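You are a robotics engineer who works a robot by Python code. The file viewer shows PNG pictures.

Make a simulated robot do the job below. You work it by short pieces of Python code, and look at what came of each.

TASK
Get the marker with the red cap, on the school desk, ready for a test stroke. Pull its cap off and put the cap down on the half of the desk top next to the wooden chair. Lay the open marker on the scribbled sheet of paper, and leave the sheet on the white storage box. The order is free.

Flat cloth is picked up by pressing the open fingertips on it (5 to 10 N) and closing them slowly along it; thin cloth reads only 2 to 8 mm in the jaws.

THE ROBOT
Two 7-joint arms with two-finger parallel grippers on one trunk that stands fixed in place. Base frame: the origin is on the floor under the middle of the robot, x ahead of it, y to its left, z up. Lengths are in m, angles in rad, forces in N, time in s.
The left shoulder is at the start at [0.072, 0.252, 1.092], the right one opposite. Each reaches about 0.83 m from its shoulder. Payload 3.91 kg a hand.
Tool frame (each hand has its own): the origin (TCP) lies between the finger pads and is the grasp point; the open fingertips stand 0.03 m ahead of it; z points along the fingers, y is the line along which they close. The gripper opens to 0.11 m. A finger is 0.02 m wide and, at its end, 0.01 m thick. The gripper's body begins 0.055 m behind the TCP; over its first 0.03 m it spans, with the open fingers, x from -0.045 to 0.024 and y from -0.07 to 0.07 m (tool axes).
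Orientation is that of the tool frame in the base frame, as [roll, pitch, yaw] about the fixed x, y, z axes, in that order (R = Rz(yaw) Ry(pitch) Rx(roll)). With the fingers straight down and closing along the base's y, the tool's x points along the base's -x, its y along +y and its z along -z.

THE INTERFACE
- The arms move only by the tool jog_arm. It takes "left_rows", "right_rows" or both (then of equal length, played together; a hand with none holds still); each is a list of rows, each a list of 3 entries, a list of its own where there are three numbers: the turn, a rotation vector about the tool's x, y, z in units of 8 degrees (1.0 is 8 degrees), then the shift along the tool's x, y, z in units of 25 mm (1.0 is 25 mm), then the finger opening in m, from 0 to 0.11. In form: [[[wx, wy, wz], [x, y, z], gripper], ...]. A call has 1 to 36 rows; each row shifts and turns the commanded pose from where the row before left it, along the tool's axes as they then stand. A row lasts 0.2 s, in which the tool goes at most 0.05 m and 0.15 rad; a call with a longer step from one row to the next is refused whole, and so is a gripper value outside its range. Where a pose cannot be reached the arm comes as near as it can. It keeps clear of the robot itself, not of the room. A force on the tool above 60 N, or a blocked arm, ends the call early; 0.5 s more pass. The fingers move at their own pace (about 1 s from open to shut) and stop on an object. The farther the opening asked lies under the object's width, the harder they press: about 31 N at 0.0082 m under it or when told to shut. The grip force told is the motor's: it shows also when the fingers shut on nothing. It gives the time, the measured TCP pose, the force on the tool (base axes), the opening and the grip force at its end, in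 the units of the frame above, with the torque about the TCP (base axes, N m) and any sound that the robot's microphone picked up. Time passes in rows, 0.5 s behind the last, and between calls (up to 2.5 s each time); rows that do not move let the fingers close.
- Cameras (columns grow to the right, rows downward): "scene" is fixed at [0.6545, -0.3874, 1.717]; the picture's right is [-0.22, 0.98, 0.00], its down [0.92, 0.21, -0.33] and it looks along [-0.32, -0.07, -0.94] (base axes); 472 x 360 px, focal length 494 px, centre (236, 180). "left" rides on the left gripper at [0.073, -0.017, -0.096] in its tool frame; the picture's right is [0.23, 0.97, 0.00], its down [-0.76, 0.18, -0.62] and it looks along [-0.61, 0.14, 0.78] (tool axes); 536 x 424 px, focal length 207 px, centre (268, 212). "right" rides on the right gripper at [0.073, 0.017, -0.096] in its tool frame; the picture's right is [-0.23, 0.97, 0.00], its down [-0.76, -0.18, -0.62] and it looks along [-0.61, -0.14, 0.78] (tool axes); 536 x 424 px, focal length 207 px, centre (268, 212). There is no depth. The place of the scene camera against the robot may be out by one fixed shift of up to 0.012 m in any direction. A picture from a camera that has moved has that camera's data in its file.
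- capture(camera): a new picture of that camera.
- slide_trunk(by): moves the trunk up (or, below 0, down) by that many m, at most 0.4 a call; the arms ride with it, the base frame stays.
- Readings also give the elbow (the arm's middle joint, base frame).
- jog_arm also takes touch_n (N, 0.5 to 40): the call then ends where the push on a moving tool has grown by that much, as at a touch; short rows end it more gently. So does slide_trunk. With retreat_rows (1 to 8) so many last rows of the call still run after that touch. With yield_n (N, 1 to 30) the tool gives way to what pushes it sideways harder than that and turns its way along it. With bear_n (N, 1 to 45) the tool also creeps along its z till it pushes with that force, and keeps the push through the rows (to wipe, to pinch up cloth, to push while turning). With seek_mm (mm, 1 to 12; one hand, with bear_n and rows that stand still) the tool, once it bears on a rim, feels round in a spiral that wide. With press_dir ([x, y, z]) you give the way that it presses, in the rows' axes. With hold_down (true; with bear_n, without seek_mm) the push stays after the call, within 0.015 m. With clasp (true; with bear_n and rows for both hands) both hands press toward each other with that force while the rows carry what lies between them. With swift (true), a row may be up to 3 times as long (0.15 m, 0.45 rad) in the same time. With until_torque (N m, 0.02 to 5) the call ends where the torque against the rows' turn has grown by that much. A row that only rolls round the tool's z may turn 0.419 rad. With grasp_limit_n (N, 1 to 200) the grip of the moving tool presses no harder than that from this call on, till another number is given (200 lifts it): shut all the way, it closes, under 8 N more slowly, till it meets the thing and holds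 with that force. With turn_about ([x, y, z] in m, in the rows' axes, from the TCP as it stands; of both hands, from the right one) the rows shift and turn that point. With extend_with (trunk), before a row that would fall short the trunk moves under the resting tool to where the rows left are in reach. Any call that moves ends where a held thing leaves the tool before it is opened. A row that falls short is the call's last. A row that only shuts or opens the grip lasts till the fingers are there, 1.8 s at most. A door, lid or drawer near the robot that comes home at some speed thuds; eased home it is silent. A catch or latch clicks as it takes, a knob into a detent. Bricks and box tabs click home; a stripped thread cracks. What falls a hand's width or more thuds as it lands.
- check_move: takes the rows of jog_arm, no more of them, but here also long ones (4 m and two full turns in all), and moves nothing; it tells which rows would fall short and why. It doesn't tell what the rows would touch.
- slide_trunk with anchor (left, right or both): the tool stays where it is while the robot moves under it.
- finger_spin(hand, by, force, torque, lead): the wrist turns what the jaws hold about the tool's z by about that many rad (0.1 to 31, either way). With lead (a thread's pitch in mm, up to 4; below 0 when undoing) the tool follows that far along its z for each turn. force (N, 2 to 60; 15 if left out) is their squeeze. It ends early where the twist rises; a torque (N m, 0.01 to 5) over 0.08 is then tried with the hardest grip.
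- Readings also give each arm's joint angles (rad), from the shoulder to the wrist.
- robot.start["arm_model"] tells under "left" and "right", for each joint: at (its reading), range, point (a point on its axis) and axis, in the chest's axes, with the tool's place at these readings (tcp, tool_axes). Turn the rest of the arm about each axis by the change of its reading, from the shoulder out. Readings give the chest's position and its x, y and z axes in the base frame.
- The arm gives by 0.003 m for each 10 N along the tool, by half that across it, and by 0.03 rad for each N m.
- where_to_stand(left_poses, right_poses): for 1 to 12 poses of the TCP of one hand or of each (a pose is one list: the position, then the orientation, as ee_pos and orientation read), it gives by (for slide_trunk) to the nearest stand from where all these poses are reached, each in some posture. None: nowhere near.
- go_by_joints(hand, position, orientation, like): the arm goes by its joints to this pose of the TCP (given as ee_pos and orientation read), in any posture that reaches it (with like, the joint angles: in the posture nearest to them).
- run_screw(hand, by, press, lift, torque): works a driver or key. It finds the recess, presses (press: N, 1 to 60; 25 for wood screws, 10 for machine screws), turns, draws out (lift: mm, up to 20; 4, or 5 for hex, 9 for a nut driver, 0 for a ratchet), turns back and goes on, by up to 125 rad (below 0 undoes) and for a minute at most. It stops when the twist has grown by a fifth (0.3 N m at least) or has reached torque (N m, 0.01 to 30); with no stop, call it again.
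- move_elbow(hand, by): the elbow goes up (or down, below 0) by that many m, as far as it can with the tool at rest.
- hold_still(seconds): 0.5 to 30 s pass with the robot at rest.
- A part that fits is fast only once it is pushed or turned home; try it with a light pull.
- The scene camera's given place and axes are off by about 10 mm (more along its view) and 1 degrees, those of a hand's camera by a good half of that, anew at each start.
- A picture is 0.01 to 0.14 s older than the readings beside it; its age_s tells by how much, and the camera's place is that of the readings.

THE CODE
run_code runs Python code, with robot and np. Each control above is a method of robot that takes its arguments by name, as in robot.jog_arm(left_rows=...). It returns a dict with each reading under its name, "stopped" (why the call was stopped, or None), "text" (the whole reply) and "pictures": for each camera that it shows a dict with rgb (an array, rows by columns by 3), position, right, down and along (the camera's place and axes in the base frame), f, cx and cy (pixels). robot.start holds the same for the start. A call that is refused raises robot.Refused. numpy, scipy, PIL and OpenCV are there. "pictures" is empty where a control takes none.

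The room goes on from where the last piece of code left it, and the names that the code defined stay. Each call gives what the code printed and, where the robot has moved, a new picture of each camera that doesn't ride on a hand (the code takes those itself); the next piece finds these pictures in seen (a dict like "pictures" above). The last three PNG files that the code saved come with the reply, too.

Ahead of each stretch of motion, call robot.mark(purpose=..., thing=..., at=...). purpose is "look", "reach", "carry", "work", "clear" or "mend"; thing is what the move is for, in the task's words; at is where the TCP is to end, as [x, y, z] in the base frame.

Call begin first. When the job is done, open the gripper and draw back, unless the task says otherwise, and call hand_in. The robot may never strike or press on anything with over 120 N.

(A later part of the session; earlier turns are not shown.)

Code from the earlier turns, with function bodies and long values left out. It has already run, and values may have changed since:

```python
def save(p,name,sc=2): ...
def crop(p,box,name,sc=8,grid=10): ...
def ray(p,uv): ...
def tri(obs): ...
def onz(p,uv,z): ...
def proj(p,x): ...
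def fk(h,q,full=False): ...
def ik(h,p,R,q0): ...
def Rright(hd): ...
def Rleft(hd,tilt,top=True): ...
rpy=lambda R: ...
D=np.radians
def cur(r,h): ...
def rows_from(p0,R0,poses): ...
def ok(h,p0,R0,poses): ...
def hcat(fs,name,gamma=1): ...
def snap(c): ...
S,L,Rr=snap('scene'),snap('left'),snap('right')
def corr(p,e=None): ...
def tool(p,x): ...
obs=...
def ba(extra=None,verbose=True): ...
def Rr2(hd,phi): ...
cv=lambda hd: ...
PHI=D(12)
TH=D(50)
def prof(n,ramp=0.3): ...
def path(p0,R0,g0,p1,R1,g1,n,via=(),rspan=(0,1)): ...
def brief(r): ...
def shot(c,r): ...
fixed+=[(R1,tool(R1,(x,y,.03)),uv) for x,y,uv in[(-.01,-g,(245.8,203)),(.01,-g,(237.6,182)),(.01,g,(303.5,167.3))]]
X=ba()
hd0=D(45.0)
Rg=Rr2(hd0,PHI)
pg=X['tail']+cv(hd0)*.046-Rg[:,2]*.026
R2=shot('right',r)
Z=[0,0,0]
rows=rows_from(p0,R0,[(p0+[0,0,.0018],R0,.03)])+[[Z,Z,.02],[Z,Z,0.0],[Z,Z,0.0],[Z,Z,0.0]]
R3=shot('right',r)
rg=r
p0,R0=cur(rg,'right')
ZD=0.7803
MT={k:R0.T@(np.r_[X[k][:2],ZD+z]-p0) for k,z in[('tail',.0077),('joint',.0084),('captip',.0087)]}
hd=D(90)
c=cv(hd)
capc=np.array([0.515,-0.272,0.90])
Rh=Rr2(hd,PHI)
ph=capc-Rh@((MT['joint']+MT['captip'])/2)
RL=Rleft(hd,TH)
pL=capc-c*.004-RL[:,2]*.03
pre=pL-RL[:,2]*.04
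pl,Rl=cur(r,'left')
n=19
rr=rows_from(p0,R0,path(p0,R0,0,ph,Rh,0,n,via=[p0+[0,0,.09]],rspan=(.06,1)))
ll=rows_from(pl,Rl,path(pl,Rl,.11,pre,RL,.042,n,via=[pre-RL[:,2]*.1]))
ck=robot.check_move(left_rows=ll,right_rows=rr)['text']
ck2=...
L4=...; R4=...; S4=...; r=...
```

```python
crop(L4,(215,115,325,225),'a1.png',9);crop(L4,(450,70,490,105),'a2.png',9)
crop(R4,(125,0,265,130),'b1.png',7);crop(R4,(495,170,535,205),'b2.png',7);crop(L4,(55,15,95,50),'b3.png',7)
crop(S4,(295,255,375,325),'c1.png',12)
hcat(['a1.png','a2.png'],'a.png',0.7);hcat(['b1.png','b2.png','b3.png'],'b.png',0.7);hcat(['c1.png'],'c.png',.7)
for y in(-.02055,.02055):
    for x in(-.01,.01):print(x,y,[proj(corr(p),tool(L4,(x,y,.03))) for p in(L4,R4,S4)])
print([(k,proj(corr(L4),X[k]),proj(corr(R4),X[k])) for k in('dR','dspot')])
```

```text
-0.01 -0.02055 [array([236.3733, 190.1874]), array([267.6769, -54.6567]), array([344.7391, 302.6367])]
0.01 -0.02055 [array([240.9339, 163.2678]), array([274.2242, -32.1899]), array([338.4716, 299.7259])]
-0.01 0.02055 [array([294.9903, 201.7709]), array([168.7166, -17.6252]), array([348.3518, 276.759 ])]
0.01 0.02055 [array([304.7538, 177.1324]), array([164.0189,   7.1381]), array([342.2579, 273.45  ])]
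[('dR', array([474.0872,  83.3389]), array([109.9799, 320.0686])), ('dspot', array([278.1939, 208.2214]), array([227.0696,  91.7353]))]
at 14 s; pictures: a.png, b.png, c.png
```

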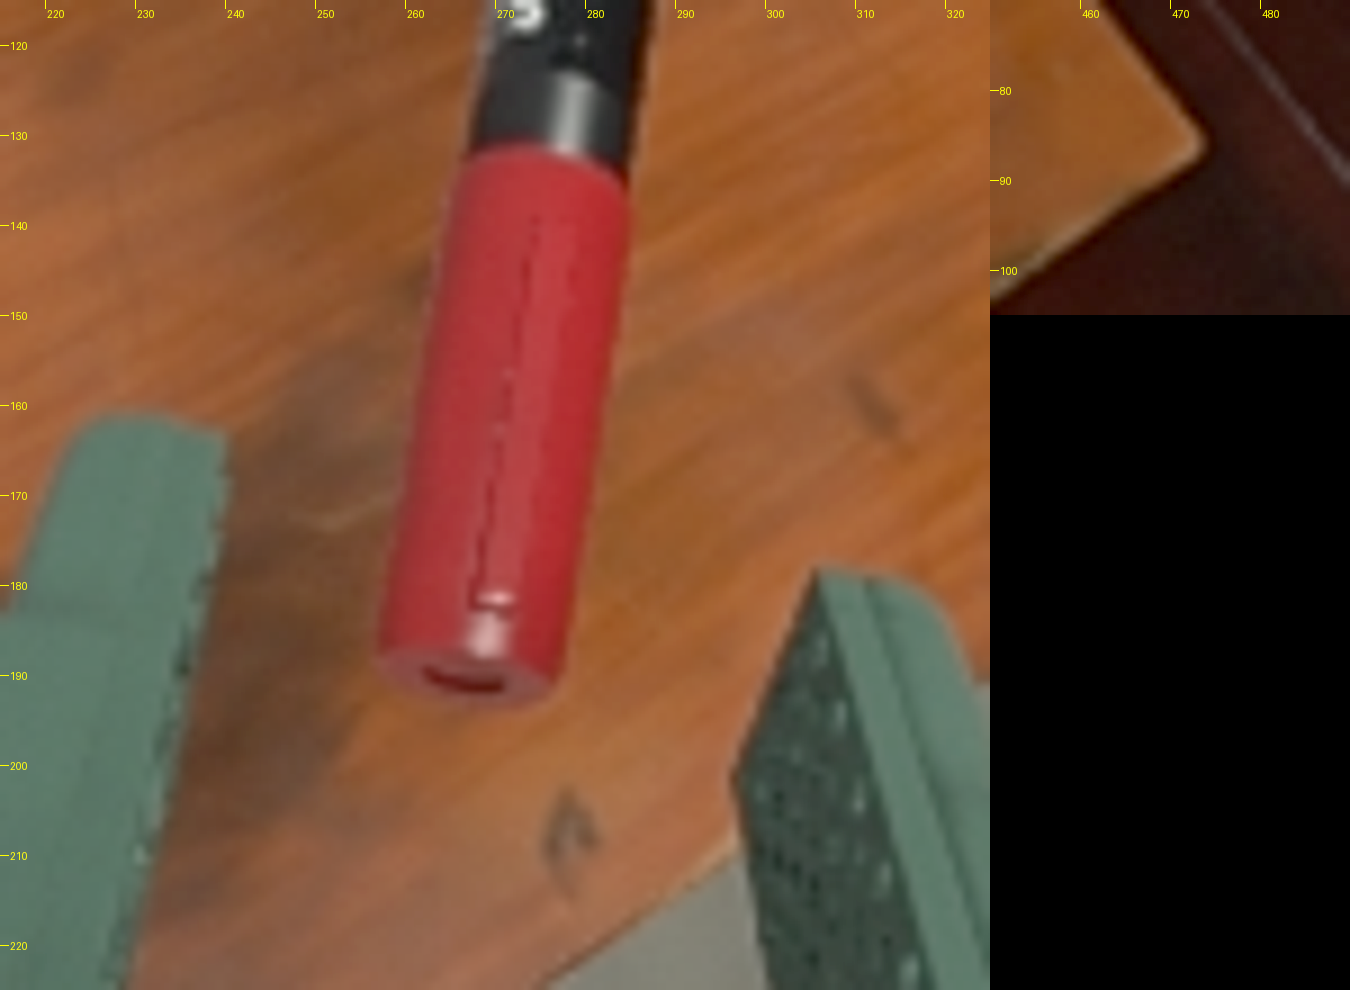

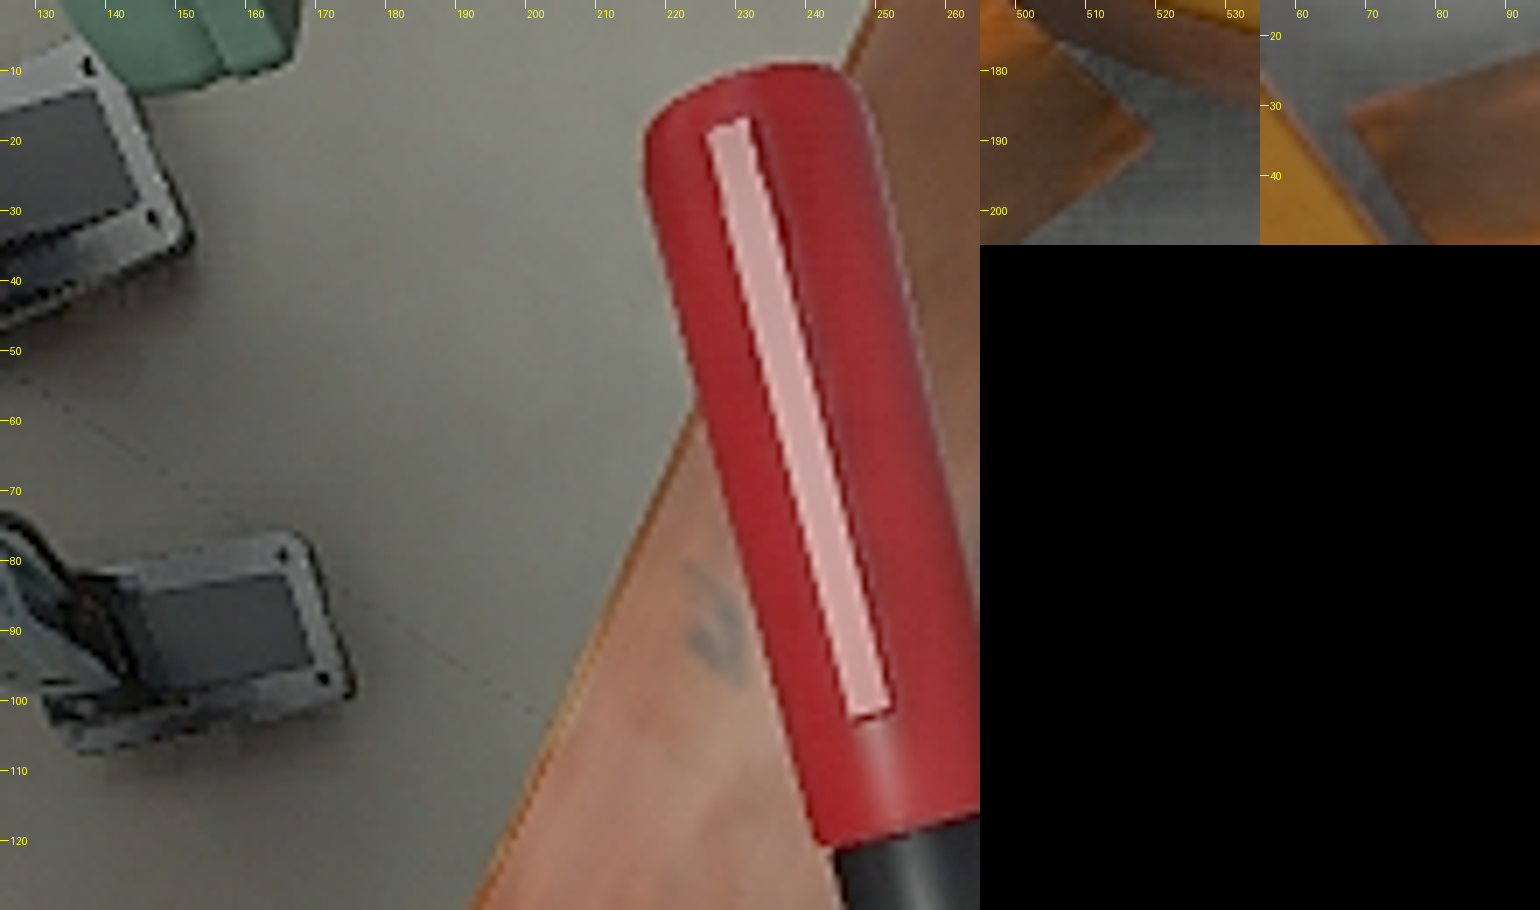

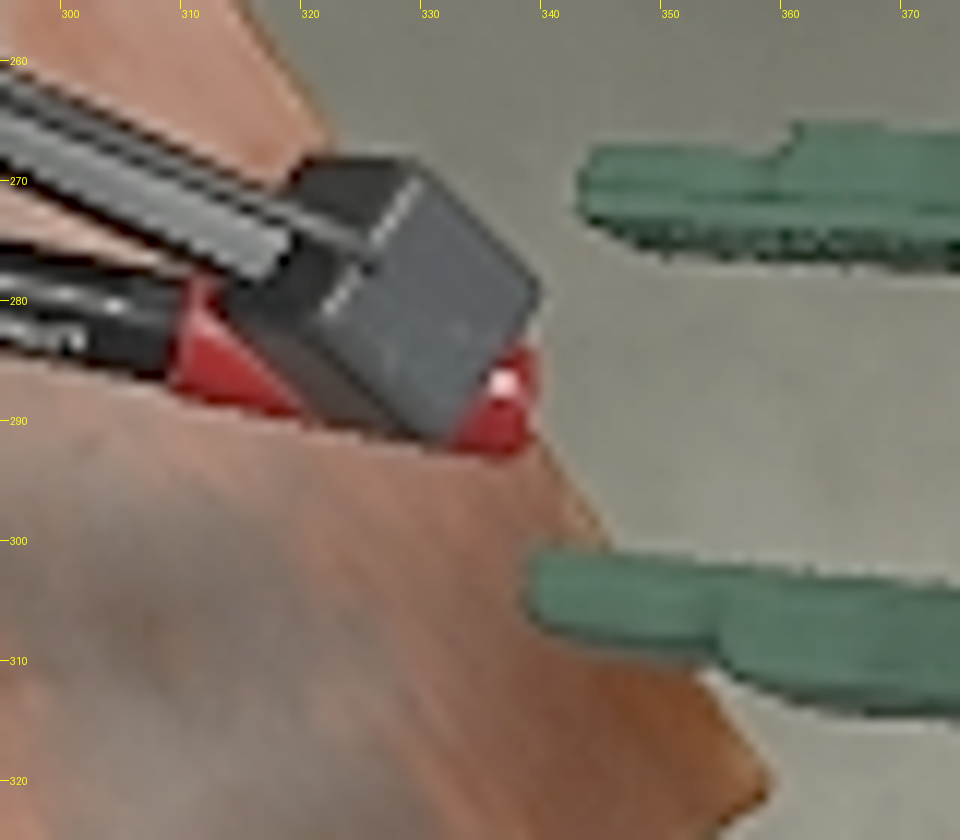

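```python
g=.02055
fixed+=[(L4,tool(L4,(x,y,.03)),uv) for x,y,uv in[(.01,-g,(240.3,163)),(-.01,g,(296,201.3)),(.01,g,(305.5,177.7))]]
fixed+=[(R4,tool(L4,(.01,g,.03)),(166.3,8)),(S4,tool(L4,(.01,g,.03)),(342.8,273)),(S4,tool(L4,(.01,-g,.03)),(339.1,300.4))]
obs['dspot']+=[(L4,(278.3,207.8)),(R4,(227.5,90.5))];obs['dR'].append((L4,(474.3,86.5)))
obs['dB']=[(L4,(66.8,30.8)),(R4,(520.2,189.7))]
obs['hjoint']=[(L4,(275.3,136.8)),(R4,(255.6,118.3)),(S4,(309.7,282.6))]
obs['htip']=[(L4,(267,190.4)),(R4,(232.3,15)),(S4,(339.3,288.5))]
obs['tail'].append((R2,(284.5,243)));obs['joint'].append((R2,(254.5,118.3)));obs['captip'].append((R2,(231.5,14.5)))
X=ba(lambda X:[(X['dspot'][2]-ZD)/.0005])
print([tool(R4,MT[k]) for k in MT]);print(tool(L4,(0,0,.03)))
```

```text
cost 23.658672134824986 max 1.5877478125264588
scene [-0.0015  0.0004  0.0082  0.0091  0.0046  0.0052  0.0015]
left [-0.0015 -0.002   0.01   -0.0018  0.0017 -0.0114  0.0013]
right [-0.0042 -0.0009 -0.002   0.003   0.0026  0.0001  0.003 ]
tail [ 0.487  -0.3961  0.7879] [0.0006 0.0005 0.0009]
joint [ 0.5515 -0.331   0.7886] [0.0004 0.0004 0.001 ]
captip [ 0.5853 -0.2977  0.7886] [0.0004 0.0004 0.0009]
dL [ 0.5409 -0.1823  0.7799] [0.0006 0.0008 0.0009]
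dR [ 0.1333 -0.5797  0.7799] [0.0013 0.0015 0.001 ]
dspot [ 0.4787 -0.2651  0.7802] [0.0005 0.0005 0.0004]
pA [ 0.2469 -0.6988  0.9023] [0.0013 0.0025 0.0024]
pB [ 0.4588 -0.4944  0.9022] [0.0014 0.0013 0.0023]
dB [ 0.8003 -0.4482  0.7804] [0.0014 0.0013 0.0011]
hjoint [ 0.5139 -0.2952  0.9007] [0.0004 0.0004 0.0014]
htip [ 0.5142 -0.2482  0.9019] [0.0004 0.0004 0.0011]
[array([ 0.5144, -0.3875,  0.8982]), array([ 0.5146, -0.2954,  0.8992]), array([ 0.5147, -0.248 ,  0.8996])]
[ 0.5152 -0.245   0.9267]
at 14 s; pictures: none, as the robot has not moved
```

```python
pl,Rl=cur(r,'left');pL=np.array([.5142,-.278,.9000])-RL[:,2]*.03
ll=rows_from(pl,Rl,path(pl,Rl,.041,pL,RL,.030,7))
ck=robot.check_move(left_rows=ll)['text'];print(ck)
robot.mark(purpose='reach',thing="the marker's red cap",at=pL.tolist())
if ck.startswith('every'):
    r=robot.jog_arm(left_rows=ll+[[Z,Z,.026],[Z,Z,.021],[Z,Z,0.],[Z,Z,0.],[Z,Z,0.]]);brief(r);print(pL)
    R5=shot('right',r);save(R5,'a.png');L5=shot('left',r);save(L5,'b.png')
```

```text
every row is in reach
stopped None
time: 17.5
left_ee_pos: [0.5145, -0.2547, 0.9199]
left_orientation: [3.141, -0.873, -1.573]
left_ft_force: [-0.1, -0.3, -0.5]
left_mean force: [-0.1, -0.16, -0.2]
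left_torque: [0.02, 0.01, -0.02]
left_finger_gap: 0.0168
left_grasp_force: 31.1
left_joint angles: [1.888, -0.148, -1.412, 1.129, -1.513, 0.831, -0.436]
left_elbow: [0.3913, 0.1748, 1.0273]
right_ee_pos: [0.5145, -0.3471, 0.9236]
right_orientation: [3.135, -0.209, 1.568]
right_ft_force: [-0.5, -0.3, -0.3]
right_mean force: [0.31, -0.16, -0.15]
right_torque: [-0.01, -0.04, -0.04]
right_finger_gap: 0.0147
right_grasp_force: 30.7
right_joint angles: [-0.272, 2.26, 0.524, 1.73, -0.93, 1.042, -1.164]
right_elbow: [0.2503, -0.4971, 1.2257]
left joints allow a turn about the tool's z of: [2.443, -3.491]
trunk travel left (down, up): [-0.357, 0.158]
chest position: [0.0553, -0.0002, 1.1015]
chest axes: [[0.8623, 0.0, -0.5064], [0.0, 1.0, 0.0], [0.5064, 0.0, 0.8623]]
[ 0.5142 -0.255   0.9193]
at 18 s; pictures: scene, a.png, b.png
```

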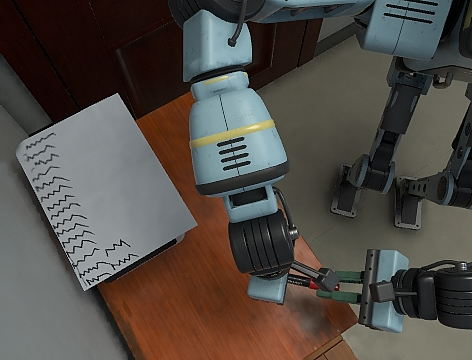

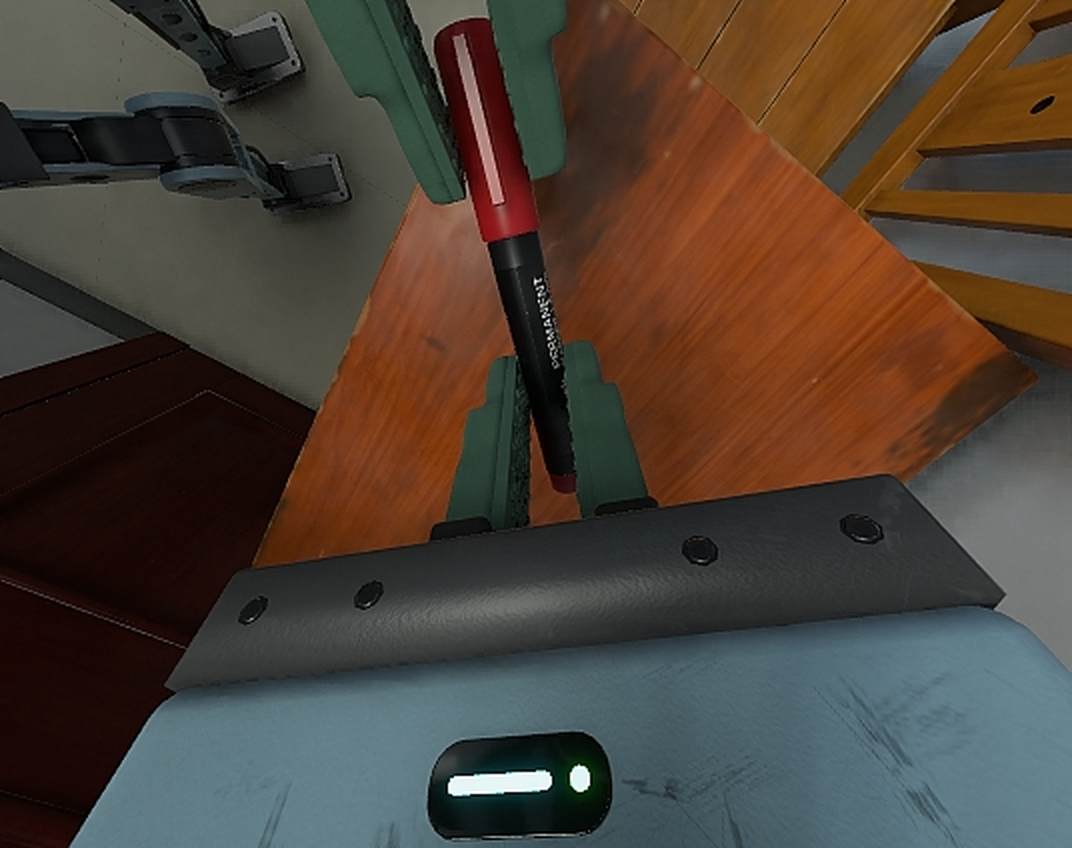

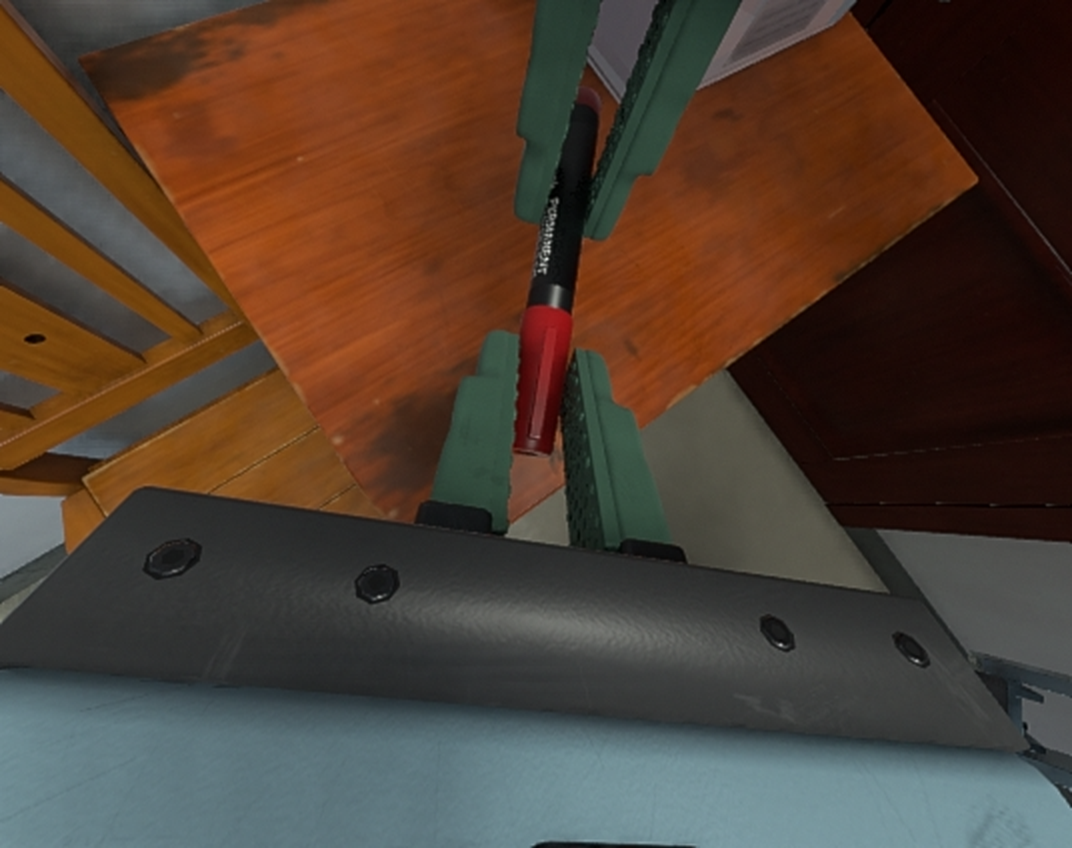

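```python
rc=r;p0,R0=cur(r,'right');ax=np.array([0,-1,-0.011]);ds=np.cumsum([1.5,2.5,3,3,3,4,5,7,8,8,7,4,2])/1000
rr=rows_from(p0,R0,[(p0+ax*d,R0,0) for d in ds])
robot.mark(purpose='work',thing='pull the cap off the marker',at=(p0+ax*ds[-1]).tolist())
r=robot.jog_arm(right_rows=rr);brief(r)
R6=shot('right',r);save(R6,'a.png');L6=shot('left',r);save(L6,'b.png');S6=shot('scene',r);save(S6,'c.png')
```

```text
stopped None
time: 20.4
left_ee_pos: [0.5145, -0.2548, 0.9198]
left_orientation: [3.141, -0.873, -1.573]
left_ft_force: [-0.5, -0.5, -0.1]
left_torque: [-0.02, -0.02, -0.03]
left_finger_gap: 0.0168
left_grasp_force: 30.9
left_joint angles: [1.888, -0.15, -1.412, 1.129, -1.513, 0.831, -0.438]
left_elbow: [0.3913, 0.1748, 1.0273]
right_ee_pos: [0.5144, -0.4056, 0.9229]
right_orientation: [3.137, -0.209, 1.568]
right_ft_force: [0.0, -0.1, 0.2]
right_torque: [0.03, -0.02, 0.01]
right_finger_gap: 0.0147
right_grasp_force: 31.2
right_joint angles: [-0.258, 2.173, 0.494, 1.634, -0.939, 1.119, -1.306]
right_elbow: [0.2358, -0.5156, 1.2137]
right joints allow a turn about the tool's z of: [4.712, -1.745]
trunk travel left (down, up): [-0.357, 0.158]
chest position: [0.0553, -0.0003, 1.1015]
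chest axes: [[0.8623, 0.0, -0.5064], [0.0, 1.0, 0.0], [0.5064, 0.0, 0.8623]]
heard: pop
at 20 s; pictures: scene, a.png, b.png, c.png
```

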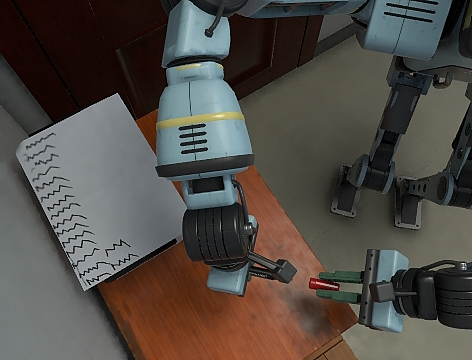

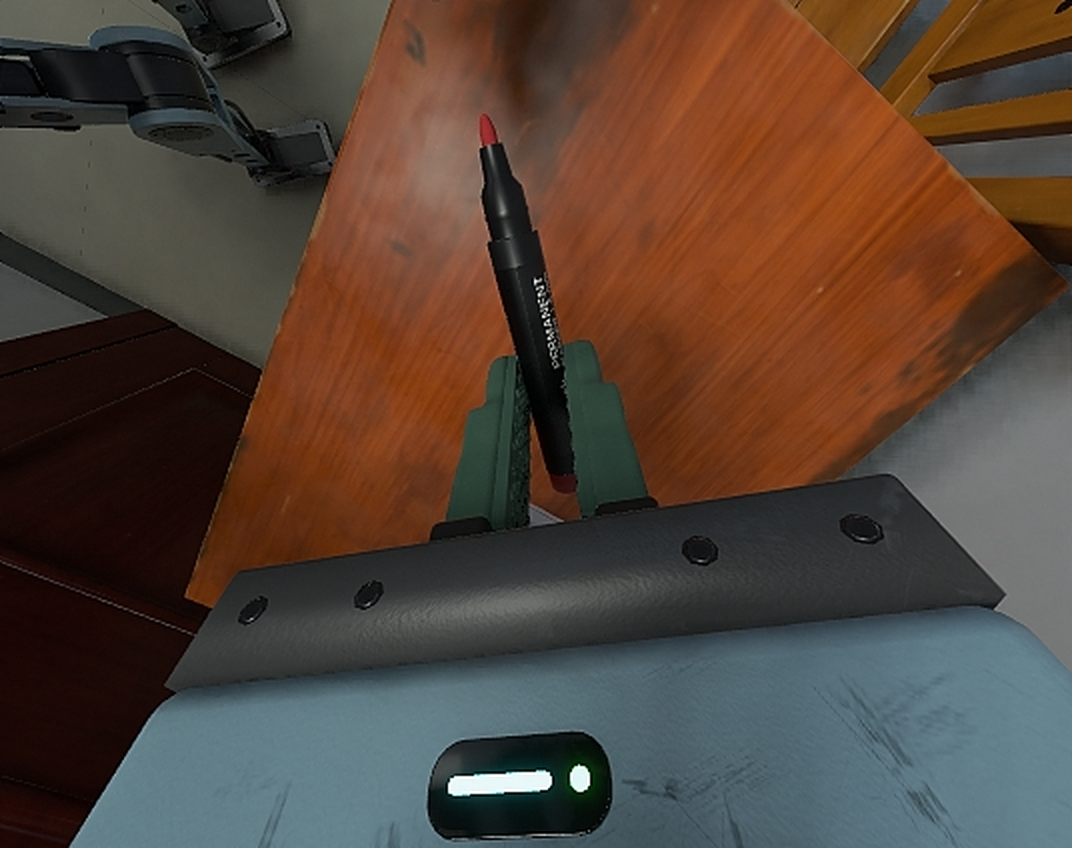

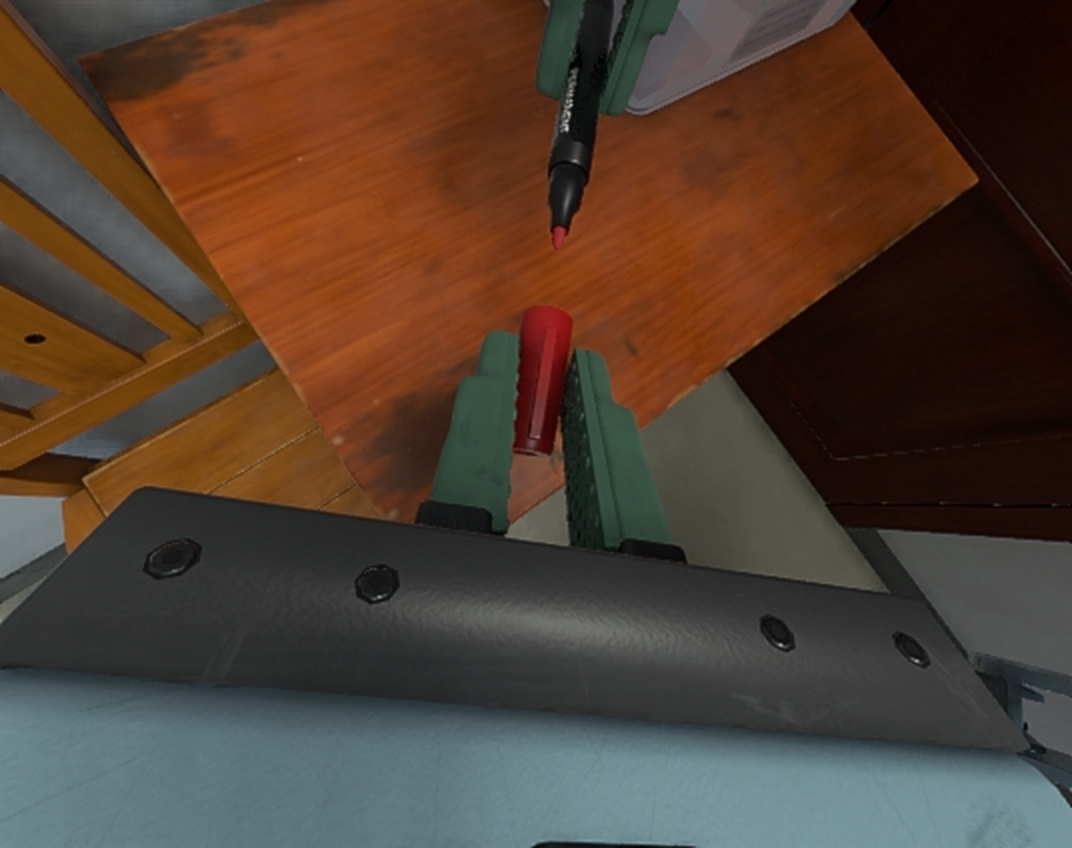

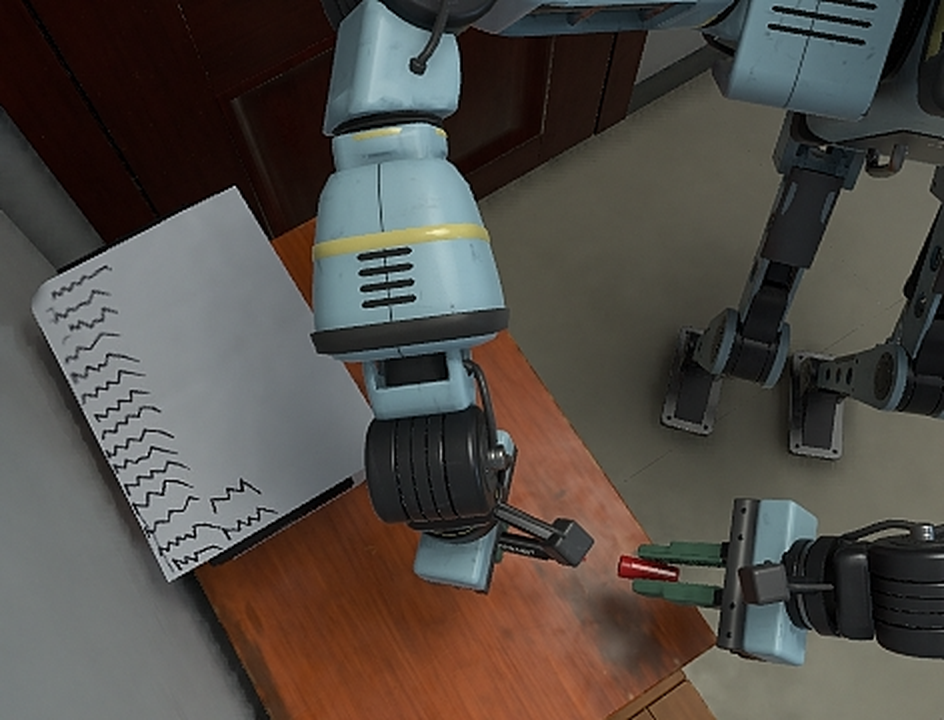

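```python
O=X['dR'][:2];U=X['dL'][:2]-O;print(np.linalg.norm(U));U/=np.linalg.norm(U);V=np.array([U[1],-U[0]])
uv=lambda p:np.array([(p[:2]-O)@U,(p[:2]-O)@V])
PC=[onz(corr(S),q,0.902) for q in[(117.7,92.7),(198,224.6),(84.4,291),(11,146)]];print([uv(p) for p in PC])
p0,R0=cur(r,'right');pl,Rl=cur(r,'left')
capT=Rl.T@(np.array([.5145,-.2717,.9005])-pl);print(capT)
RLp=Rleft(D(105),TH);pLp=np.r_[O+.47*U+.075*V,ZD+.0085]-RLp@capT
Rp=Rr2(D(55),PHI);midT=MT['tail']+(MT['joint']-MT['tail'])*.062/.092
pp=np.r_[O+.155*U+.258*V,0.902+.0078]-Rp@midT
print(pLp,pp);n=16
P=path(p0,R0,0,pp+[0,0,.025],Rp,0,n,via=[p0+[0,-.01,.10],pp+[0,.02,.08]])
for p,R,_ in P:
    t=p+R@MT['tail'];print(uv(t),round(t[2],3),end=' | ')
rr=rows_from(p0,R0,P);ll=rows_from(pl,Rl,path(pl,Rl,0,pLp+[0,0,.012],RLp,0,n,via=[pl+[0,0,-.03],pLp+[0,0,.05]]))
ck=robot.check_move(left_rows=ll+rows_from(pLp+[0,0,.012],RLp,[(pLp-[0,0,.004],RLp,0)]),right_rows=rr+rows_from(pp+[0,0,.025],Rp,[(pp-[0,0,.01],Rp,0)]))['text'];print(ck)
if ck.startswith('every'):
    robot.mark(purpose='carry',thing='cap to the desk half next to the wooden chair, open marker to the scribbled sheet',at=pLp.tolist())
    r=robot.jog_arm(left_rows=ll,right_rows=rr);brief(r)
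    R7=shot('right',r);save(R7,'a.png');L7=shot('left',r);save(L7,'b.png');S7=shot('scene',r);save(S7,'c.png')
```

```text
0.5692856487767697
[array([-0.0023,  0.1644]), array([0.2926, 0.1662]), array([0.2906, 0.3761]), array([-0.0068,  0.3745])]
[-0.0039 -0.0001  0.0254]
[ 0.5177 -0.289   0.8081] [ 0.412  -0.6739  0.9345]
[0.3655 0.1705] 0.901 | [0.3624 0.1713] 0.912 | [0.3543 0.1738] 0.926 | [0.339 0.179] 0.942 | [0.3171 0.1868] 0.955 | [0.2907 0.1963] 0.964 | [0.2616 0.2069] 0.971 | [0.231  0.2182] 0.974 | [0.2004 0.2295] 0.974 | [0.1711 0.2404] 0.972 | [0.1445 0.2504] 0.967 | [0.1222 0.2588] 0.959 | [0.1066 0.2647] 0.95 | [0.098 0.268] 0.942 | [0.0947 0.2693] 0.936 | [0.094  0.2696] 0.934 | every row is in reach
stopped None
time: 24.0
left_ee_pos: [0.5171, -0.2897, 0.8205]
left_orientation: [3.134, -0.872, -1.304]
left_ft_force: [-0.4, 0.3, 0.4]
left_torque: [0.01, 0.0, 0.01]
left_finger_gap: 0.0168
left_grasp_force: 30.7
left_joint angles: [1.777, -0.269, -1.618, 0.993, -1.815, 0.564, -0.044]
left_elbow: [0.3678, 0.1355, 0.9891]
right_ee_pos: [0.4114, -0.6738, 0.9594]
right_orientation: [-3.139, -0.211, 0.966]
right_ft_force: [-0.3, -0.8, -0.8]
right_torque: [0.01, -0.04, -0.02]
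right_finger_gap: 0.0147
right_grasp_force: 31.4
right_joint angles: [0.368, 1.689, 0.161, 1.23, -1.258, 1.552, -1.285]
right_elbow: [0.1082, -0.5808, 1.1302]
left joints allow a turn about the tool's z of: [2.967, -2.793]
right joints allow a turn about the tool's z of: [5.061, -1.745]
trunk travel left (down, up): [-0.357, 0.158]
chest position: [0.0553, 0.0002, 1.1021]
chest axes: [[0.8633, 0.0, -0.5047], [0.0, 1.0, -0.0001], [0.5047, 0.0, 0.8633]]
at 24 s; pictures: scene, a.png, b.png, c.png
```

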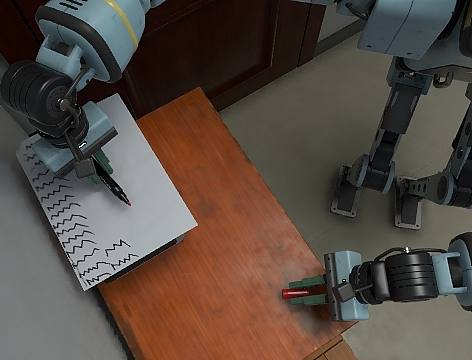

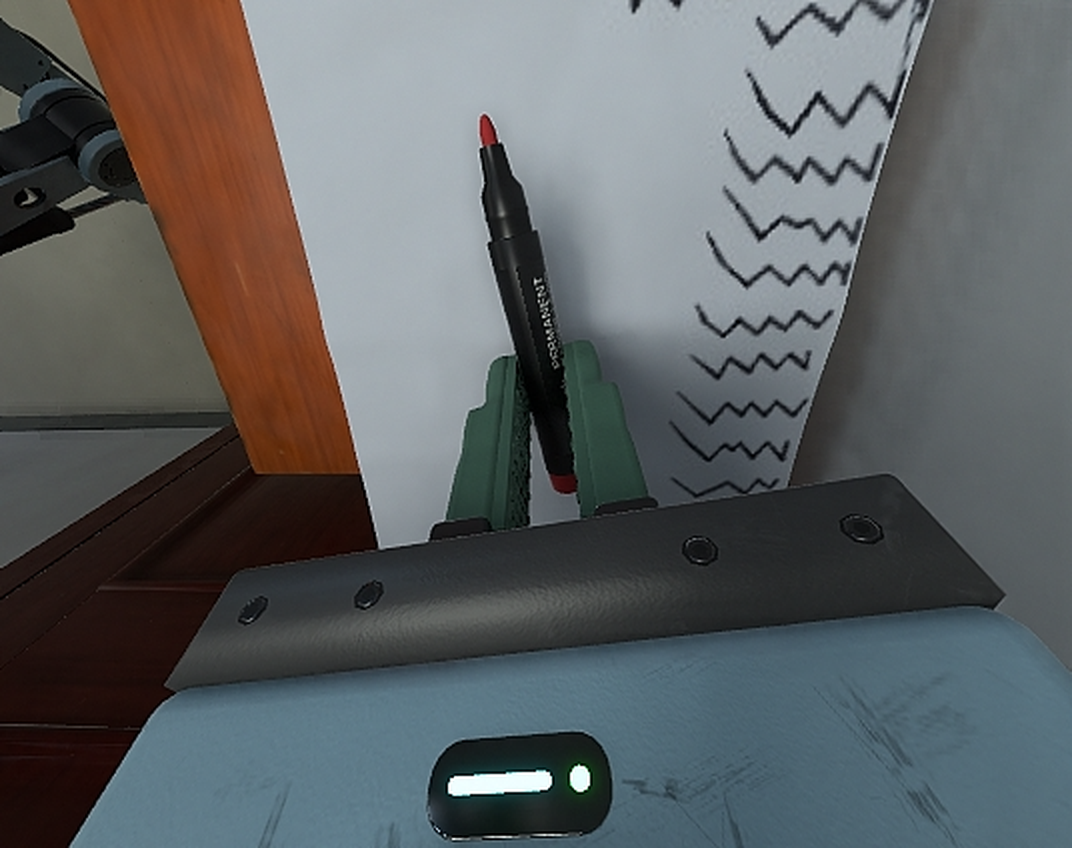

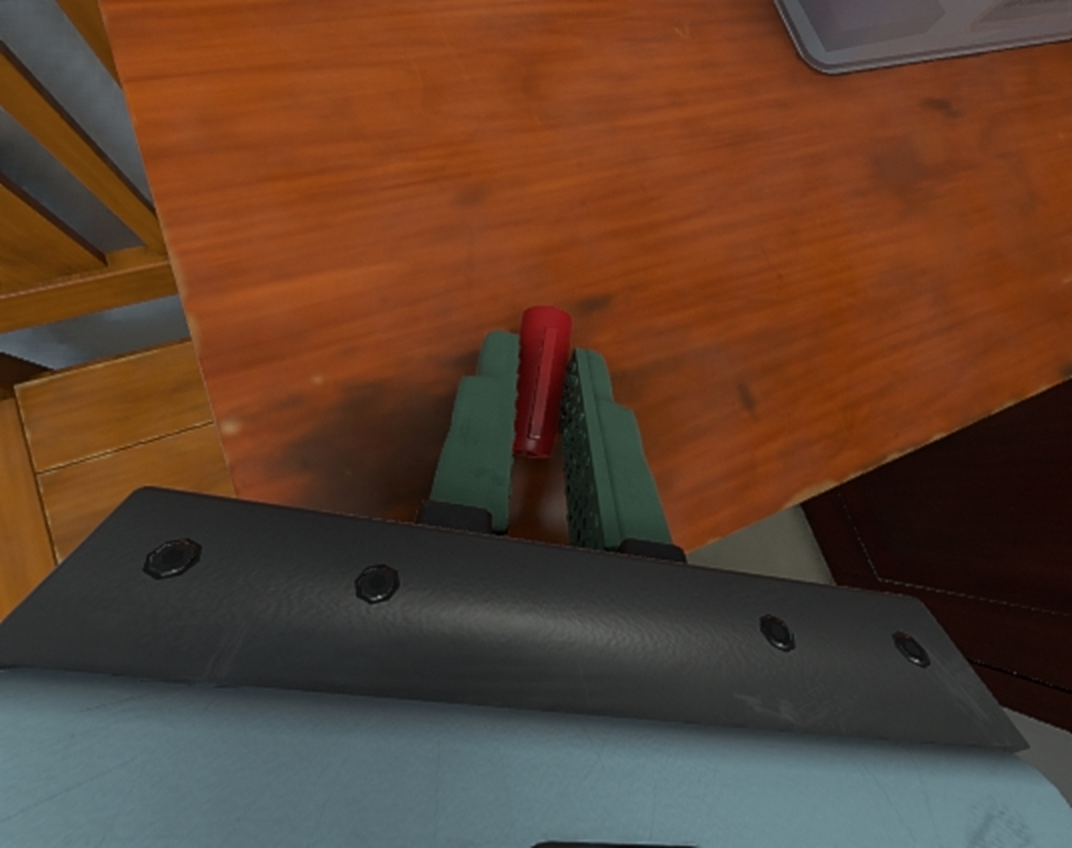

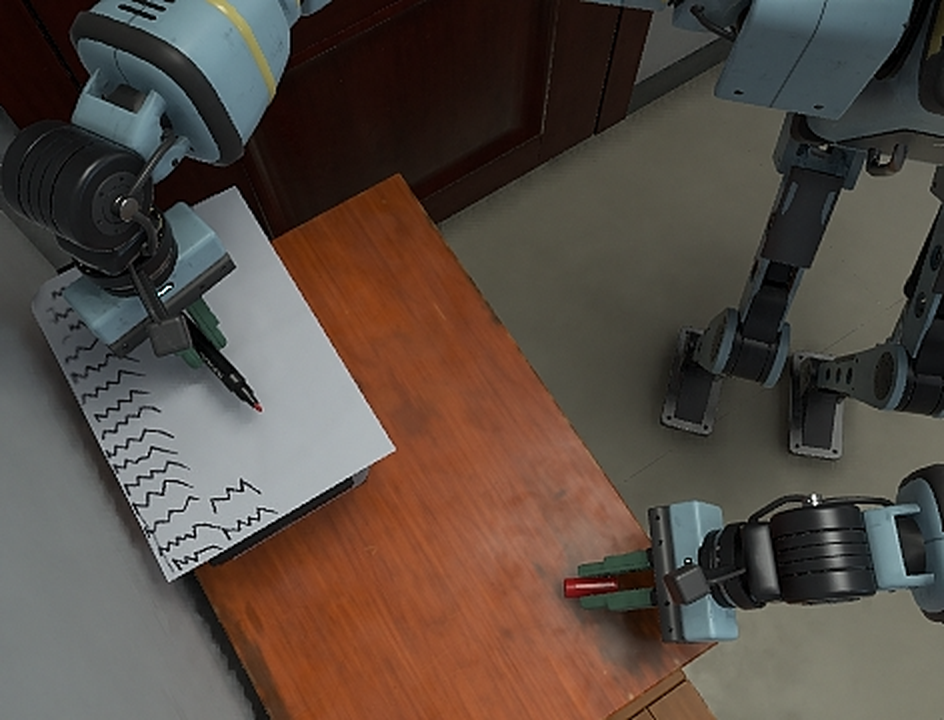

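```python
pl,Rl=cur(r,'left');ds=np.cumsum([2,3,3,1.5,1]+[.5]*11)/1000
robot.mark(purpose='carry',thing='cap onto the desk half next to the wooden chair',at=pLp.tolist())
r=robot.jog_arm(left_rows=rows_from(pl,Rl,[(pl-[0,0,d],Rl,0) for d in ds]),touch_n=2);brief(r)
L8=shot('left',r);save(L8,'b.png')
crop(R7,(320,0,480,260),'a.png',4,20)
```

```text
stopped stopped in row 7 (left hand): the force on the tool changed by as much as was asked; the commanded pose now lies on the row's line, as far along as the tool got
time: 25.8
left_ee_pos: [0.5175, -0.2903, 0.8089]
left_orientation: [3.13, -0.874, -1.3]
left_ft_force: [-0.1, 0.3, 1.1]
left_torque: [-0.04, 0.02, 0.0]
left_finger_gap: 0.0168
left_grasp_force: 31.5
left_joint angles: [1.758, -0.276, -1.623, 0.969, -1.812, 0.55, -0.066]
left_elbow: [0.3676, 0.1339, 0.9837]
right_ee_pos: [0.4116, -0.6727, 0.9599]
right_orientation: [-3.139, -0.211, 0.957]
right_ft_force: [-0.2, -0.1, -1.1]
right_torque: [0.0, 0.01, -0.01]
right_finger_gap: 0.0147
right_grasp_force: 30.9
right_joint angles: [0.361, 1.693, 0.162, 1.23, -1.253, 1.546, -1.276]
right_elbow: [0.108, -0.584, 1.1306]
left joints allow a turn about the tool's z of: [2.967, -2.793]
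trunk travel left (down, up): [-0.356, 0.158]
chest position: [0.0552, 0.0002, 1.1021]
chest axes: [[0.8633, 0.0, -0.5047], [0.0, 1.0, 0.0], [0.5047, 0.0, 0.8633]]
stopped in row 7 (left hand): the force on the tool changed by as much as was asked; the commanded pose now lies on the row's line, as far along as the tool got
at 26 s; pictures: scene, b.png, a.png
```

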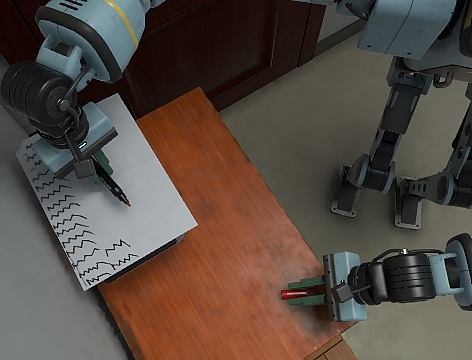

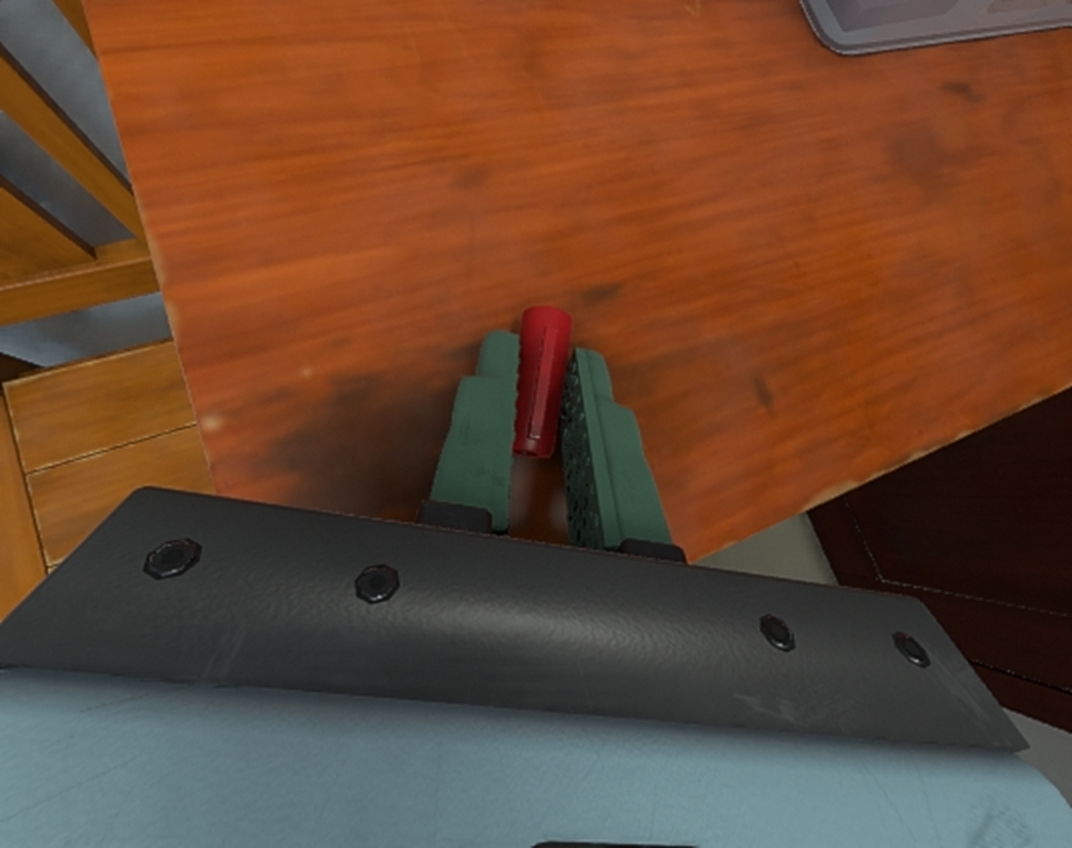

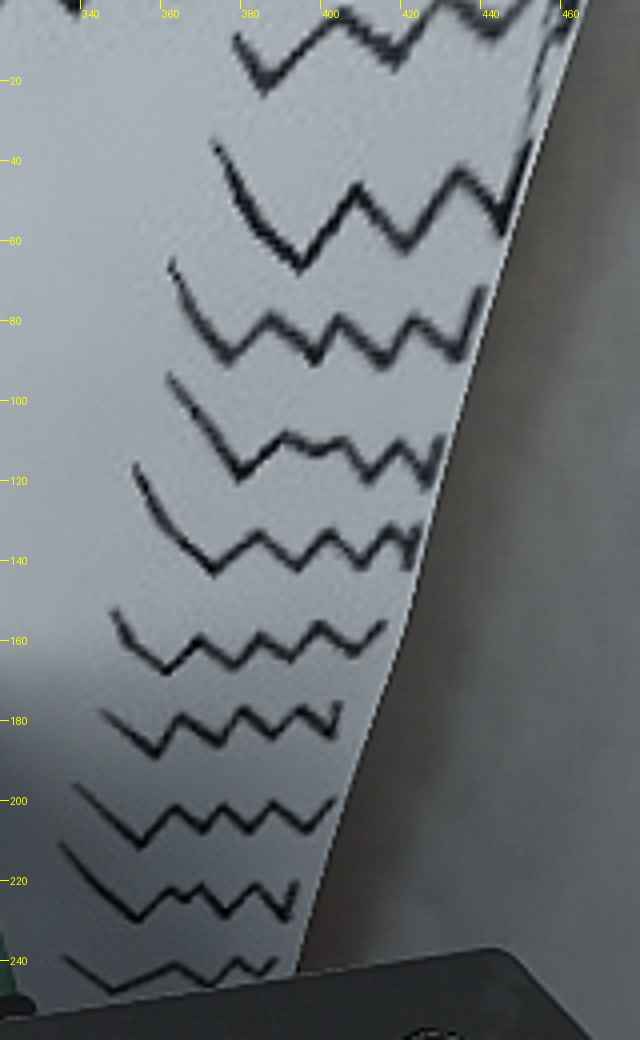

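```python
pl,Rl=cur(r,'left');back=pl-Rl[:,2]*.10+[0,0,.07]
robot.mark(purpose='clear',thing='cap',at=back.tolist())
r=robot.jog_arm(left_rows=[[Z,Z,g] for g in(.013,.017,.021,.027,.034)]);print(r['left_finger_gap'],r['left_ft_force'],r['stopped'])
L9=shot('left',r);save(L9,'b.png')
```

```text
0.0333 [0.2, -0.2, -0.1] None
at 28 s; pictures: scene, b.png
```

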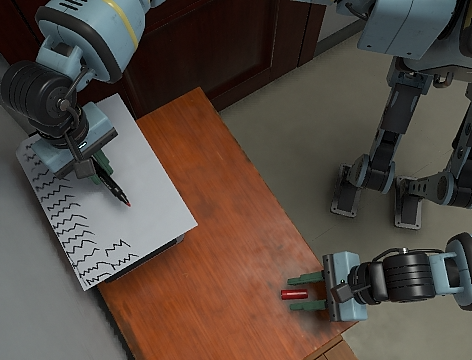

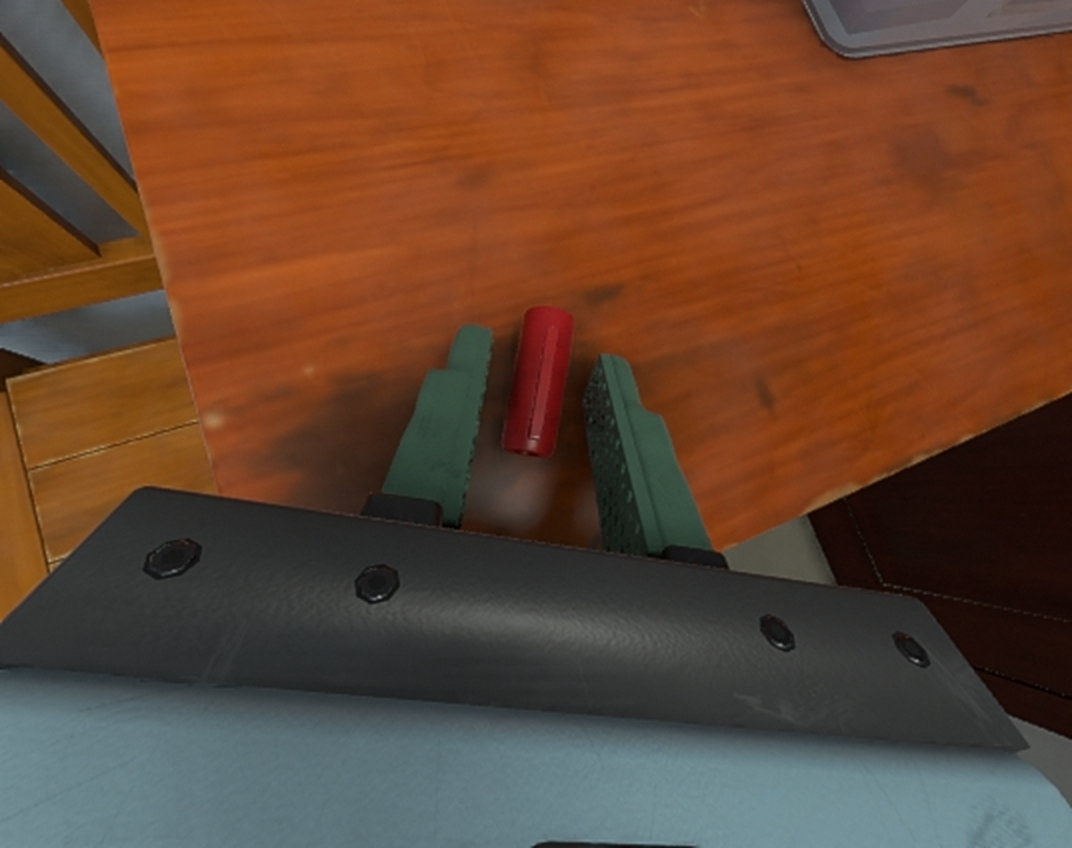

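```python
pl,Rl=cur(r,'left')
ll=rows_from(pl,Rl,path(pl,Rl,.034,back,Rl,.08,9,via=[pl+[0,0,.06]-Rl[:,2]*.02]))
ck=robot.check_move(left_rows=ll)['text'];print(ck)
if ck.startswith('every'):
    r=robot.jog_arm(left_rows=ll);print(r['left_ee_pos'],r['right_ee_pos'],r['stopped'])
for a,b in[((497,847),(378.5,9)),((484,817),(373,35)),((473,772),(362.5,65)),((443,733),(361.5,93)),((434,692),(353.5,116)),((402,628),(348,152)),((373,581),(345,177.5)),((361,538),(338.5,196)),((348,502),(335,211))]:
    x,e=tri([(corr(S),(a[0]/5,80+a[1]/5)),(corr(R7),b)]);print(x,uv(x),e)
L10=shot('left',r);save(L10,'b.png')
```

```text
every row is in reach
[0.4962, -0.2165, 0.946] [0.4116, -0.6727, 0.9598] None
[ 0.5337 -0.6444  0.898 ] [0.2415 0.3259] [0. 0.]
[ 0.5248 -0.6524  0.8964] [0.2295 0.3253] [0.0002 0.0002]
[ 0.5108 -0.6607  0.8961] [0.2137 0.3215] [0.0001 0.0001]
[ 0.5002 -0.674   0.8972] [0.1969 0.3236] [0.0003 0.0003]
[ 0.4872 -0.6817  0.8971] [0.1822 0.3201] [0. 0.]
[ 0.4681 -0.6992  0.8979] [0.1563 0.3193] [0.0001 0.0001]
[ 0.4534 -0.7154  0.895 ] [0.1344 0.3206] [0.0001 0.0001]
[ 0.4388 -0.7253  0.8936] [0.1171 0.3175] [0.0003 0.0003]
[ 0.4278 -0.7326  0.8972] [0.1041 0.3151] [0.0005 0.0005]
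at 30 s; pictures: scene, b.png
```

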